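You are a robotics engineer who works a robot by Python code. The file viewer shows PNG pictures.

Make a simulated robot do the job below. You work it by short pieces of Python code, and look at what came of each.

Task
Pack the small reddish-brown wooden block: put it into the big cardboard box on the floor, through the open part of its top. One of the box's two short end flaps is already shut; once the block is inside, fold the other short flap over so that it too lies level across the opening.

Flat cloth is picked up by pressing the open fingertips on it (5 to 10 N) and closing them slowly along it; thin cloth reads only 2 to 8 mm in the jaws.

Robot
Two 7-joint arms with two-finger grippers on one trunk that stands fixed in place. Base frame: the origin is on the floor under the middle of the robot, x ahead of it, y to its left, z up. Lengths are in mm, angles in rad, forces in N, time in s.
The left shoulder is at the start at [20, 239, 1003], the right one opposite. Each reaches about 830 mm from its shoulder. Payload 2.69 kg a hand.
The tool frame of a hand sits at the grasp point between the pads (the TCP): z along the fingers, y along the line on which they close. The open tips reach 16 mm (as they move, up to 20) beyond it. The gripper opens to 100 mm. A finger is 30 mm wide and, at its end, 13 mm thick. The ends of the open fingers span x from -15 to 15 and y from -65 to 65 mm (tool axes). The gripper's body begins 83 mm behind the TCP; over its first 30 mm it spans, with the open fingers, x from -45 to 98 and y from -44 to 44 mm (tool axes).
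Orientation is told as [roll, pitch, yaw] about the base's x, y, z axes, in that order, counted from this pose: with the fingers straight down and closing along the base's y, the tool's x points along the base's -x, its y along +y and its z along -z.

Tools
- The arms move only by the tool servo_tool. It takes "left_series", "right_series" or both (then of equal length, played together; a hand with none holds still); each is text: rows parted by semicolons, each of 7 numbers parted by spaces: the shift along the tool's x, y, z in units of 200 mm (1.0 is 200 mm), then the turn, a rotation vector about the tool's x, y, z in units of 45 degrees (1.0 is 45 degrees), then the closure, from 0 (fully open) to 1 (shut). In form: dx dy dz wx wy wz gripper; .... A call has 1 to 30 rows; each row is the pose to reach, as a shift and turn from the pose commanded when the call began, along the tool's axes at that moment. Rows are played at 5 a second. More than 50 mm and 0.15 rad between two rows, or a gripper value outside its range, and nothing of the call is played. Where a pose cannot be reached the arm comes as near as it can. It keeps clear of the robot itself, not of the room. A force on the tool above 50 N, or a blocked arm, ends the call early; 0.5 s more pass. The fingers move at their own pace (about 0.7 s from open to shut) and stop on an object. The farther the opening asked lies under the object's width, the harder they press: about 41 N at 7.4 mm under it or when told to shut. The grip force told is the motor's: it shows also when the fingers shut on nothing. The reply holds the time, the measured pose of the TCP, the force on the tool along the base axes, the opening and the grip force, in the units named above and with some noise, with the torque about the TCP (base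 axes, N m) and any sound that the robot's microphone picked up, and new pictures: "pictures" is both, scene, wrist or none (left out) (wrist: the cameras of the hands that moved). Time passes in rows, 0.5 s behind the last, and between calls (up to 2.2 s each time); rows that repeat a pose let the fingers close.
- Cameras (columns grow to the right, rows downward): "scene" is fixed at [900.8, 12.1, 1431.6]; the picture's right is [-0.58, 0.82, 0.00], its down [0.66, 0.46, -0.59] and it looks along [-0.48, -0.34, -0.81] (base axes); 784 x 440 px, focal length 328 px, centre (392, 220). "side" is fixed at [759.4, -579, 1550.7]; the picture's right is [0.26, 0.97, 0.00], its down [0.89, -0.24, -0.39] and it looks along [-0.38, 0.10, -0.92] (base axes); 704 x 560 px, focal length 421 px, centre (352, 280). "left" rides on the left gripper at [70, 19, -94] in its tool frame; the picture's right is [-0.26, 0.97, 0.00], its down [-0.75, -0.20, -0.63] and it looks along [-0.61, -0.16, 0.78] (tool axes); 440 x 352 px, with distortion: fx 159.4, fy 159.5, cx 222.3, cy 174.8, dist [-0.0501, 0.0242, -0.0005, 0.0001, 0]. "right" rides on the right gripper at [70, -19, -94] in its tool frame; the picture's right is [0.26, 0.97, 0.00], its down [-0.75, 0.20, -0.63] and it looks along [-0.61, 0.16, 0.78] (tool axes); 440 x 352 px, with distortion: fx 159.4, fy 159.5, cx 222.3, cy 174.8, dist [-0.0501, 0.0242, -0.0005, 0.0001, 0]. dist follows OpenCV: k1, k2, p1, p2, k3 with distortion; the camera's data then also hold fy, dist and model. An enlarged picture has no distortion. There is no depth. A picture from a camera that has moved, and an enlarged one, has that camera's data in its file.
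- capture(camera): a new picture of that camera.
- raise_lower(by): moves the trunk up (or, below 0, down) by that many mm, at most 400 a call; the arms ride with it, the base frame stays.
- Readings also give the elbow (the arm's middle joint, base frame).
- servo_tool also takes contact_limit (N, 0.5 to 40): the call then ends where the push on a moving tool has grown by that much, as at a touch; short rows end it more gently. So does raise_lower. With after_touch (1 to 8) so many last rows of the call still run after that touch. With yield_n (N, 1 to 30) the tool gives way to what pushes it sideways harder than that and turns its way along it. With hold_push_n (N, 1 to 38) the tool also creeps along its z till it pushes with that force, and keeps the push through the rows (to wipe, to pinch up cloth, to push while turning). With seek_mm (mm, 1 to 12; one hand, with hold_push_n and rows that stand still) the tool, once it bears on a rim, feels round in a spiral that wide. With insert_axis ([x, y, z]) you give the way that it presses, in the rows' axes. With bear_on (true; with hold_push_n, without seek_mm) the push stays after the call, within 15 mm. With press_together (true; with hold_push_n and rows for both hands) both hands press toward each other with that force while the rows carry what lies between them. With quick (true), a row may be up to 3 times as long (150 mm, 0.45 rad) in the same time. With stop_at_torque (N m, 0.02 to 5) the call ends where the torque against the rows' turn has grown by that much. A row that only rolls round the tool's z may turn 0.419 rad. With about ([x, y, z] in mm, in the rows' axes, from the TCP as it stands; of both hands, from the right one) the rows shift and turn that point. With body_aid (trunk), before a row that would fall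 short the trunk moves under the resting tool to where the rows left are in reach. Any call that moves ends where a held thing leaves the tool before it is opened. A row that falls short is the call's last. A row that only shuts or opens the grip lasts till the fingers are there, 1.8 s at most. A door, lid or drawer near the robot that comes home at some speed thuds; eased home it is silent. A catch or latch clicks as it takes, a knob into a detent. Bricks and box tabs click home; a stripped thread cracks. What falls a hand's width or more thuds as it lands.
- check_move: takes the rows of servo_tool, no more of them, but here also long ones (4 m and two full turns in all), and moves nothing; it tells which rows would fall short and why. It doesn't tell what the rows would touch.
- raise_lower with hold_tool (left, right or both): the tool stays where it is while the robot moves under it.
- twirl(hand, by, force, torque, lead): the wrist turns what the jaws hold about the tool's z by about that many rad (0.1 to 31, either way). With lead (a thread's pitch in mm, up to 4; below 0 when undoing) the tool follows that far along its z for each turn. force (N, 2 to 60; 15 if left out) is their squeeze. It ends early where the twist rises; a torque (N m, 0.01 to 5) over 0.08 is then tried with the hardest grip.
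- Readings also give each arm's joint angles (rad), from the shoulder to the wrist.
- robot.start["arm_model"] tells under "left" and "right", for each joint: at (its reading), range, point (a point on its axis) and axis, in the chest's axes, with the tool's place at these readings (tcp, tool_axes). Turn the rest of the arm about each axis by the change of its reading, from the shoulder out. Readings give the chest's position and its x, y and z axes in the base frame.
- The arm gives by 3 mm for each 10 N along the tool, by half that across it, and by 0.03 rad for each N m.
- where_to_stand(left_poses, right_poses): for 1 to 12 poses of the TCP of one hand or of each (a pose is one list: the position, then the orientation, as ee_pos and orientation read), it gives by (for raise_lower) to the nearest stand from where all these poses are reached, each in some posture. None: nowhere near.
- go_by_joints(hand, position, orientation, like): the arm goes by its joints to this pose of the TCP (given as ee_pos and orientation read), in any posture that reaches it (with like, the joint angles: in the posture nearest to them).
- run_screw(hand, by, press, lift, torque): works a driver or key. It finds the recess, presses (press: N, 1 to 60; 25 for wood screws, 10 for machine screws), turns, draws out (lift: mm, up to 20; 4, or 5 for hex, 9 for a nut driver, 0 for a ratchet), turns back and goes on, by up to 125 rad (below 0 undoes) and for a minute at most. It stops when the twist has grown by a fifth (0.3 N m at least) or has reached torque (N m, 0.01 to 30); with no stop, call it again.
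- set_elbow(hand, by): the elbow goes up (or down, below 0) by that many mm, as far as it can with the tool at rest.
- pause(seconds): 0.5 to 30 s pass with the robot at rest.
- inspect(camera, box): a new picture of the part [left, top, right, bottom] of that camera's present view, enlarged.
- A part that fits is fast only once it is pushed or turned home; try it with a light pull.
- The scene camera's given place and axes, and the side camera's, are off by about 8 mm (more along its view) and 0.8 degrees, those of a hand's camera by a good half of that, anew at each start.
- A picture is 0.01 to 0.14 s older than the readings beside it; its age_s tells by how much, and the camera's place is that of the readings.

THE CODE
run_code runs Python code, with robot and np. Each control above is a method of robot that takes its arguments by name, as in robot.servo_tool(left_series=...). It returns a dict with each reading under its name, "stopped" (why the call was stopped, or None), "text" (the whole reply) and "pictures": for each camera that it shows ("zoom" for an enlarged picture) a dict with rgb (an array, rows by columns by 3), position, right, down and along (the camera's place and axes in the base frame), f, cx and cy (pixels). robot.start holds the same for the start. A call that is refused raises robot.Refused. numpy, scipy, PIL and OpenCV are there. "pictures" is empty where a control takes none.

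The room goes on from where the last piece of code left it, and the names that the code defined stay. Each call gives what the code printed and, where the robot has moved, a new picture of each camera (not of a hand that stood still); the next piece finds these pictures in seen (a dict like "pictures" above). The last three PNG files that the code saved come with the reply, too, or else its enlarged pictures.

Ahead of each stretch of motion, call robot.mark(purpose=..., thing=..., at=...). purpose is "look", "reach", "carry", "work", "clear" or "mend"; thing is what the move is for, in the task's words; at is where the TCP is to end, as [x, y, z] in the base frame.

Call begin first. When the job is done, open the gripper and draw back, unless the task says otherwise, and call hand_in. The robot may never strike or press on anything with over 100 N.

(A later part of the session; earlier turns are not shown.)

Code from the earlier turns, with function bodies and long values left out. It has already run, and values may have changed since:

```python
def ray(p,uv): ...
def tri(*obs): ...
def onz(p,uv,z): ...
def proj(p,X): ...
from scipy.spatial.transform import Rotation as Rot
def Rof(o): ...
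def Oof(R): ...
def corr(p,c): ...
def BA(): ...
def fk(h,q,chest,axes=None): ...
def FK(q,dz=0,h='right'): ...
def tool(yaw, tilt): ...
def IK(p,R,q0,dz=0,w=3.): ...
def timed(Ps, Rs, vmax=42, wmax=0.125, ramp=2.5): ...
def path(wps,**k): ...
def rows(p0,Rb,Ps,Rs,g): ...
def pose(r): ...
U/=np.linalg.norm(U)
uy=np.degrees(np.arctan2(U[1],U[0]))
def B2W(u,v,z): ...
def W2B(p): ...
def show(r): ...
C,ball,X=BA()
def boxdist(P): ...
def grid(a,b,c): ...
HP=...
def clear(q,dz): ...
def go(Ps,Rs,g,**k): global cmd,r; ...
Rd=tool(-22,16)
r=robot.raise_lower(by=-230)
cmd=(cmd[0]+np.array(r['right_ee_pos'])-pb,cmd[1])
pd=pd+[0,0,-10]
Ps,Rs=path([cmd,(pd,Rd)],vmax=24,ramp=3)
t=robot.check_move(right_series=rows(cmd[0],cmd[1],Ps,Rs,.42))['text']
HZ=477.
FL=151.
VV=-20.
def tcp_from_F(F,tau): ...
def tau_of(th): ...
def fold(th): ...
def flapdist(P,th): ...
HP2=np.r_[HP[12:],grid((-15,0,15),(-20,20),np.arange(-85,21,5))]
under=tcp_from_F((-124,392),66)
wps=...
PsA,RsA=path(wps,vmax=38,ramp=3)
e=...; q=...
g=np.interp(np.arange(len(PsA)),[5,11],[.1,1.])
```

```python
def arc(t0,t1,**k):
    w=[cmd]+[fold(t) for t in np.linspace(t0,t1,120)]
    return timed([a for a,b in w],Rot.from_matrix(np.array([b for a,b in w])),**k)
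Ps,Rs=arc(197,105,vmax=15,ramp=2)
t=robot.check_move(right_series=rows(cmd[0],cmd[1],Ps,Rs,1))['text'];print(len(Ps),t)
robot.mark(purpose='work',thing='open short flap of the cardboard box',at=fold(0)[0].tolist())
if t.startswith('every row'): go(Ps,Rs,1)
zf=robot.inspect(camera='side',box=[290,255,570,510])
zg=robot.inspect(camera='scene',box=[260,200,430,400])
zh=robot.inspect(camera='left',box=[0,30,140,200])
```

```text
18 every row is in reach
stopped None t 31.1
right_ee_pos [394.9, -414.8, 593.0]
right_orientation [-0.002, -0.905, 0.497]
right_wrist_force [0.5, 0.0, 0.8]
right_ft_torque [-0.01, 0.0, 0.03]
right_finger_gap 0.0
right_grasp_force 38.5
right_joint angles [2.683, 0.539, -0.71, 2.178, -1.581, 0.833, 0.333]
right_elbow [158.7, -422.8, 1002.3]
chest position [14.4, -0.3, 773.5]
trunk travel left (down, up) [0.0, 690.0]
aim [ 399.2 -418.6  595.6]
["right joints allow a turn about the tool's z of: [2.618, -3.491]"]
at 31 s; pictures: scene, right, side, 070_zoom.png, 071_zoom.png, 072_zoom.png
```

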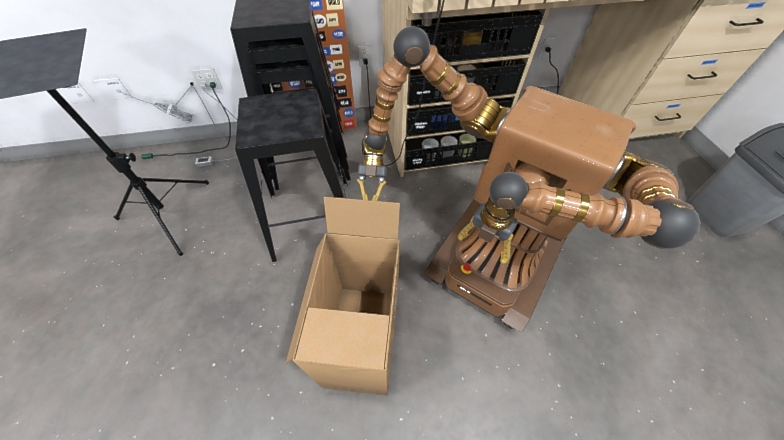

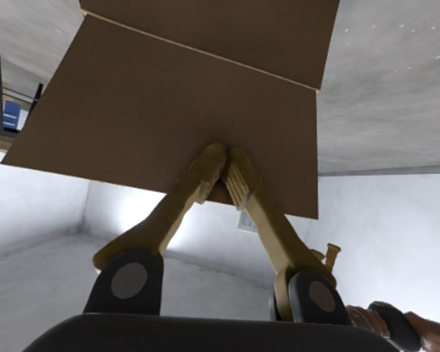

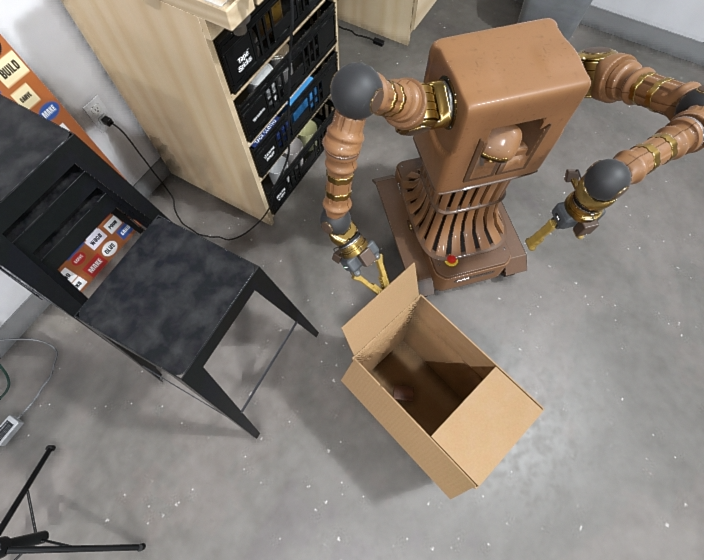

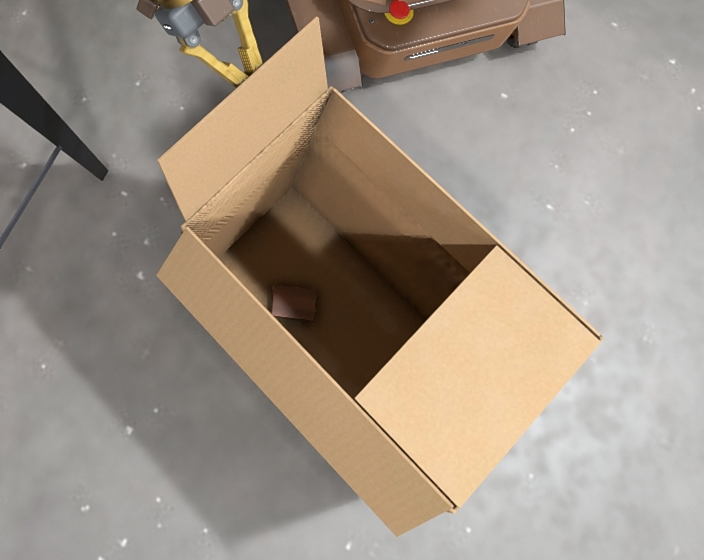

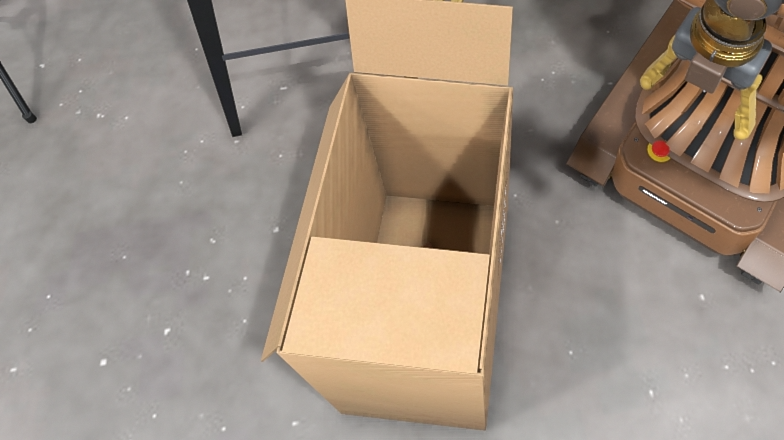

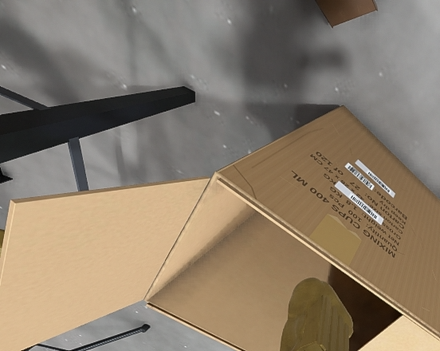

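```python
def zc_(z,k):return corr(z['pictures']['zoom'],C[k])
Xp,e=tri((zc_(zf,'side'),(317,17)),(zc_(zg,'scene'),(513,6)),(zc_(zh,'left'),(12,200)));b=W2B(Xp);print(b,e,np.degrees(np.arctan2(b[2]-HZ,b[0])),np.hypot(b[2]-HZ,b[0]))
Ps,Rs=arc(104,2,vmax=14,ramp=3)
t=robot.check_move(right_series=rows(cmd[0],cmd[1],Ps,Rs,1))['text'];print(len(Ps),t)
robot.mark(purpose='work',thing='open short flap of the cardboard box',at=Ps[-1].tolist())
if t.startswith('every row'): go(Ps,Rs,1)
print(W2B(r['right_ee_pos']))
zf=robot.inspect(camera='side',box=[290,255,570,510])
zg=robot.inspect(camera='scene',box=[260,200,430,400])
zh=robot.inspect(camera='left',box=[60,100,180,215])
```

```text
[ -45.9 -122.5  618.1] [1.8 0.9 1.3] 108.02003103252412 148.34454308197894
19 every row is in reach
stopped None t 35.5
right_ee_pos [543.8, -335.3, 502.6]
right_orientation [0.002, -0.494, 0.497]
right_wrist_force [-0.7, -0.4, -0.2]
right_ft_torque [-0.01, 0.01, 0.01]
right_finger_gap 0.0
right_grasp_force 38.7
right_joint angles [2.175, 0.099, -0.349, 1.686, -1.691, 0.562, 1.103]
right_elbow [298.1, -281.7, 932.8]
chest position [14.5, -0.3, 773.0]
trunk travel left (down, up) [0.0, 690.0]
aim [ 547.2 -338.2  504.9]
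["right joints allow a turn about the tool's z of: [1.745, -4.887]"]
[110.9 -24.2 502.6]
at 35 s; pictures: scene, right, side, 076_zoom.png, 077_zoom.png, 078_zoom.png
```

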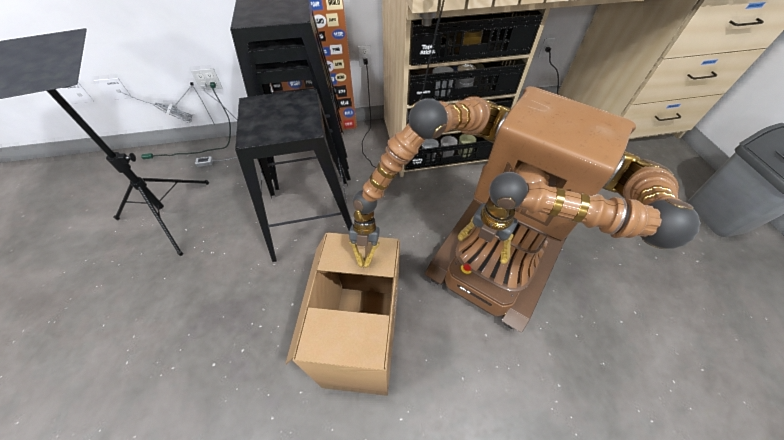

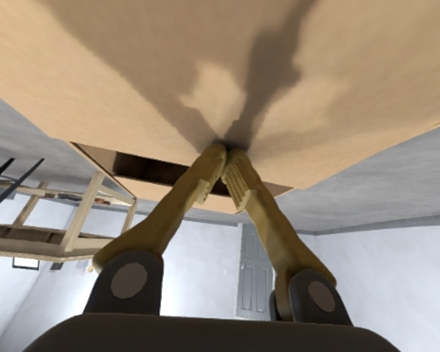

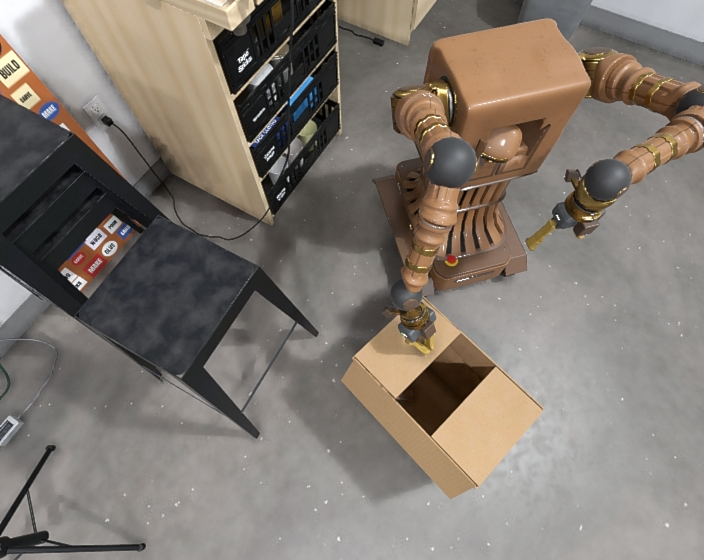

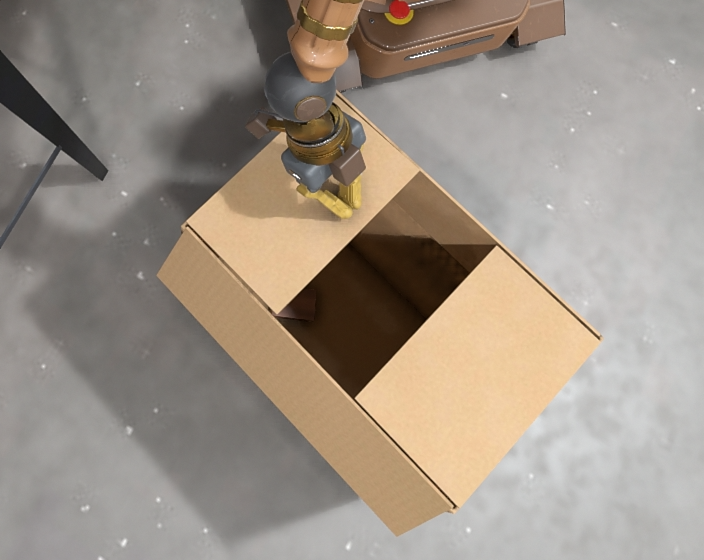

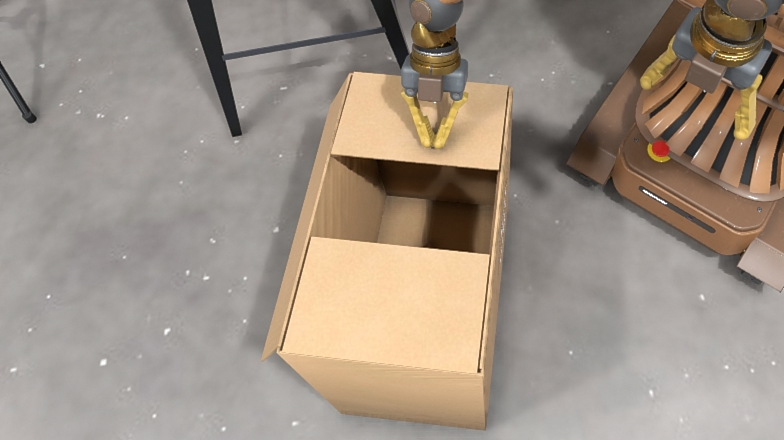

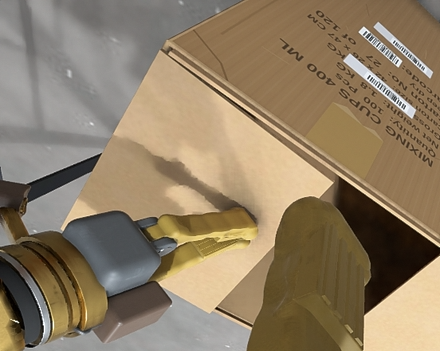

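```python
for o in (((420,169),(499,169),(334,180)),((276,314),(332,154),(211,314))):
    Xp,e=tri((zc_(zf,'side'),o[0]),(zc_(zg,'scene'),o[1]),(zc_(zh,'left'),o[2]));b=W2B(Xp);print(b,e,np.degrees(np.arctan2(b[2]-HZ,b[0])))
zi=robot.inspect(camera='scene',box=[370,230,415,325])
zj=robot.inspect(camera='side',box=[435,310,510,380])
```

```text
[ 145.7 -122.9  484.9] [1.3 1.  1.1] 3.114500529594358
[146.9 121.3 486.4] [0.4 1.  0.7] 3.675092470111672
at 35 s; pictures: 080_zoom.png, 081_zoom.png
```

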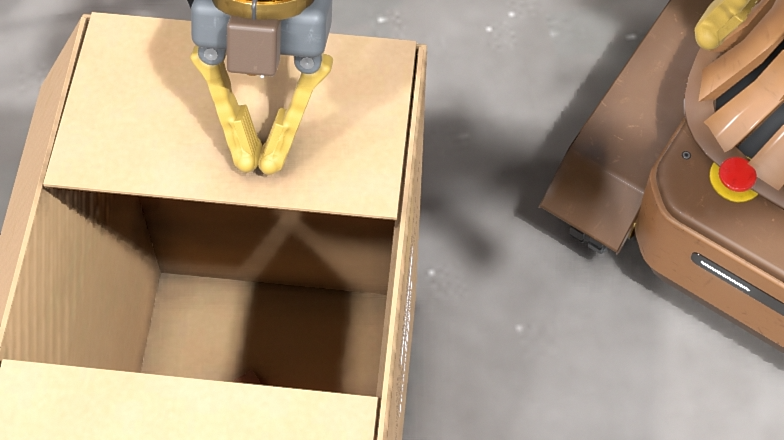

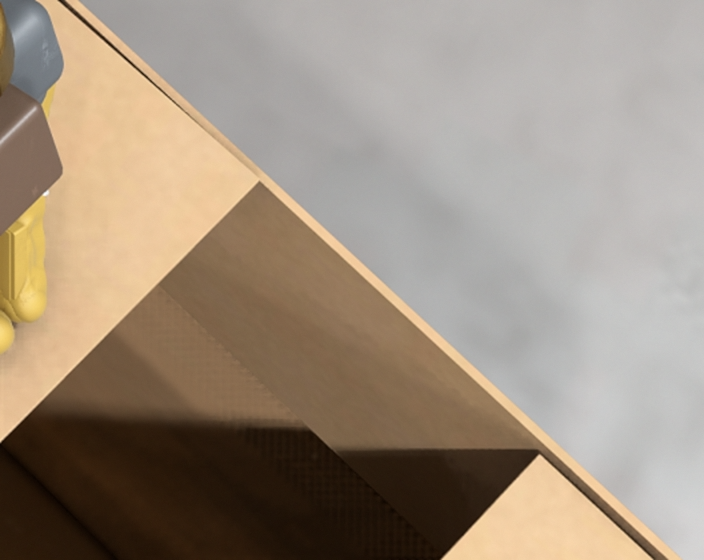

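```python
Ps=[cmd[0]+[0,0,-d] for d in(2.5,5.5,7.5)]
robot.mark(purpose='work',thing='open short flap of the cardboard box',at=Ps[-1].tolist())
go(Ps,[cmd[1]]*3,1,contact_limit=6)
zk=robot.inspect(camera='side',box=[435,310,510,380])
up=(B2W(70,-20,630),tool(uy,22))
Ps,Rs=path([cmd,(cmd[0]+[0,0,35]-5*U,cmd[1]),up],vmax=26,ramp=3)
robot.mark(purpose='clear',thing='short flap of the cardboard box',at=up[0].tolist())
go(Ps,Rs,np.interp(np.arange(len(Ps)),[2,len(Ps)-2],[1,0]))
zj=robot.inspect(camera='side',box=[435,310,510,380])
zg=robot.inspect(camera='scene',box=[260,200,430,400])
```

```text
stopped None t 37.1
right_ee_pos [542.7, -336.2, 494.3]
right_orientation [0.002, -0.494, 0.497]
right_wrist_force [1.0, 0.3, 0.1]
right_ft_torque [-0.01, 0.01, -0.04]
right_finger_gap 0.0
right_grasp_force 36.0
right_joint angles [2.157, 0.11, -0.34, 1.679, -1.674, 0.553, 1.077]
right_elbow [300.9, -280.8, 924.4]
chest position [14.5, -0.3, 773.0]
trunk travel left (down, up) [0.0, 690.0]
aim [ 547.2 -338.2  497.4]
["right joints allow a turn about the tool's z of: [1.745, -4.887]", 'heard: thud']
stopped None t 39.1
right_ee_pos [505.0, -359.3, 626.5]
right_orientation [0.0, -0.387, 0.497]
right_wrist_force [0.7, 0.6, 0.3]
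right_ft_torque [-0.02, -0.01, 0.0]
right_finger_gap 99.6
right_grasp_force 0.0
right_joint angles [2.431, -0.087, -0.59, 1.789, -2.011, 0.824, 1.442]
right_elbow [249.7, -227.5, 1001.7]
chest position [14.5, -0.3, 773.2]
trunk travel left (down, up) [0.0, 690.0]
aim [ 509.8 -358.5  630. ]
["right joints allow a turn about the tool's z of: [1.571, -5.061]"]
at 39 s; pictures: scene, right, side, 083_zoom.png, 085_zoom.png, 086_zoom.png
```

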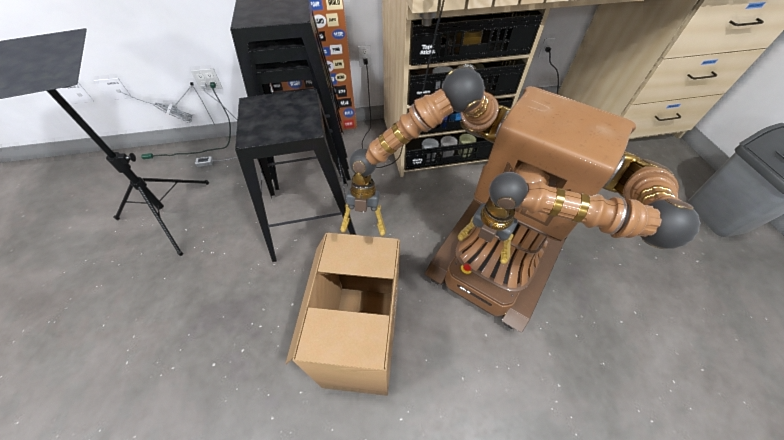

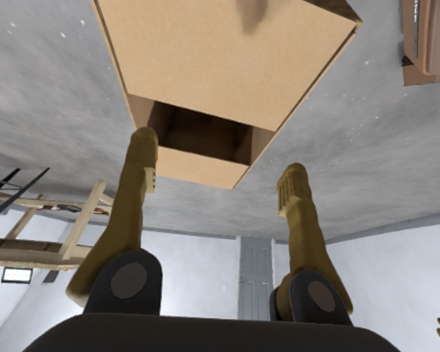

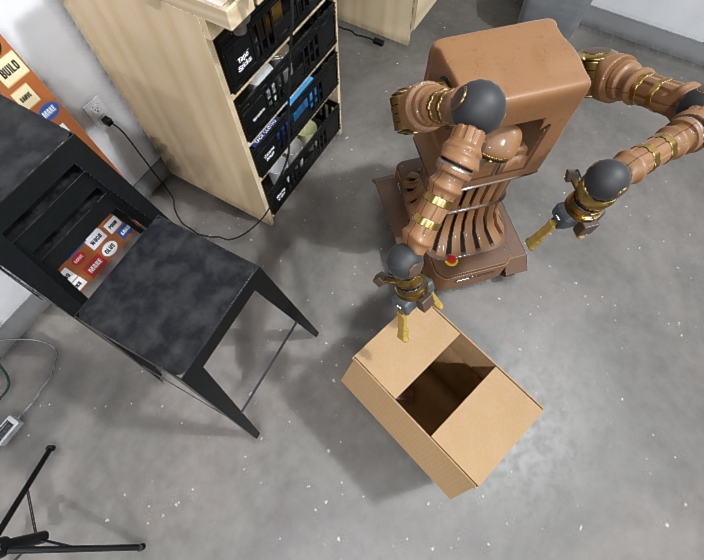

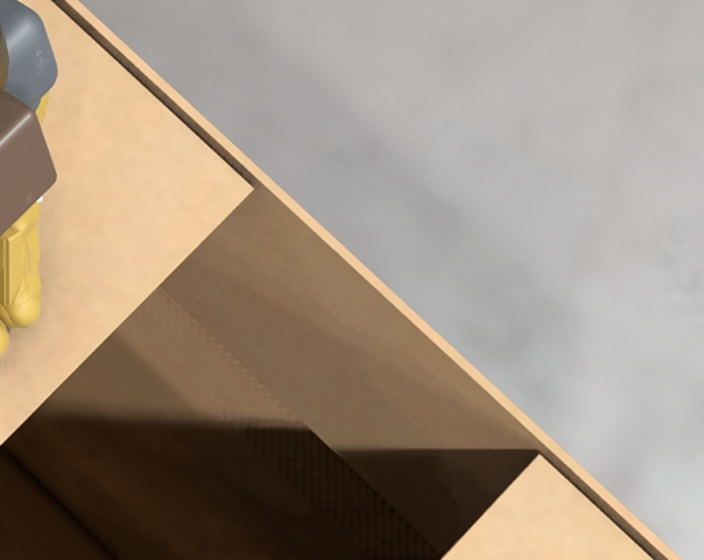

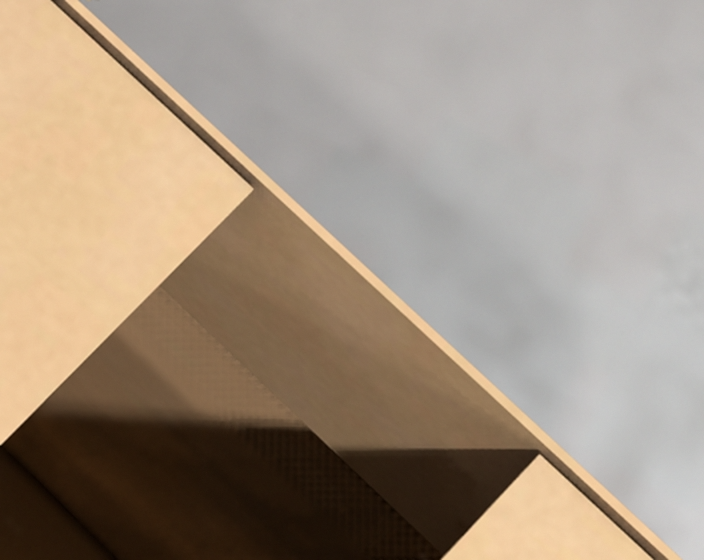

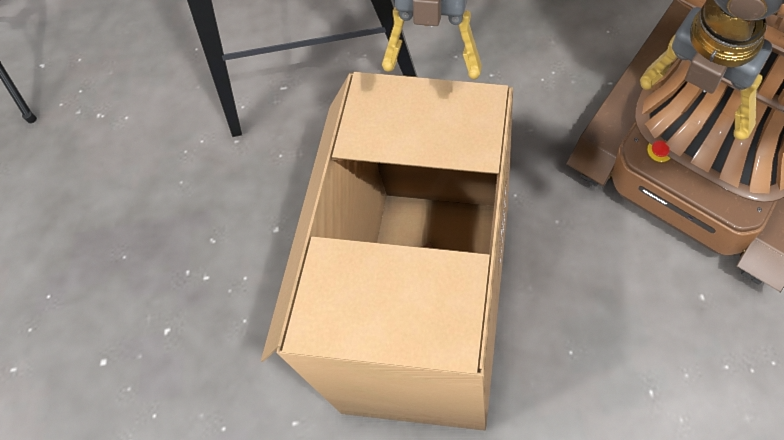

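```python
for n,u,v in(('folded',(254,188),(498,173)),('other',(539,454),(489,254))):
    Xp,e=tri((zc_(zj,'side'),u),(zc_(zg,'scene'),v));print(n,W2B(Xp),e)
zf=robot.inspect(camera='side',box=[290,255,570,510])
```

```text
folded [ 148.4 -121.2  478.4] [0.7 0.7]
other [ 268.1 -120.6  479.6] [0.3 0.3]
at 39 s; pictures: 088_zoom.png
```

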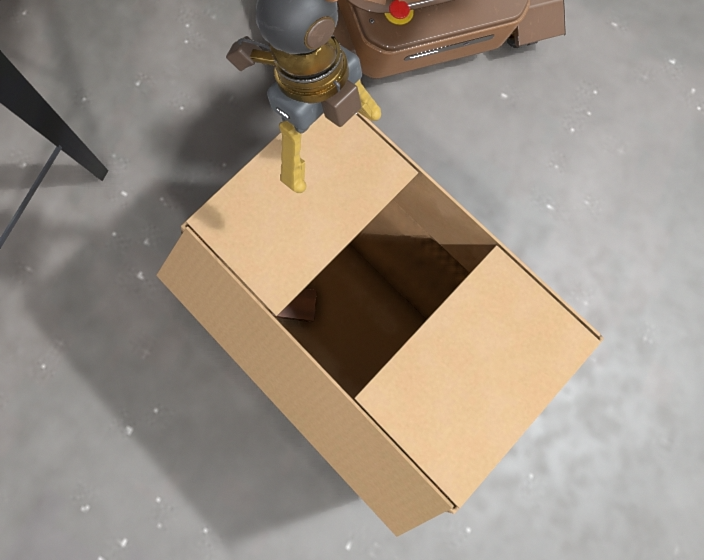

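Request:
hand_in()

```text
Handed in.
```

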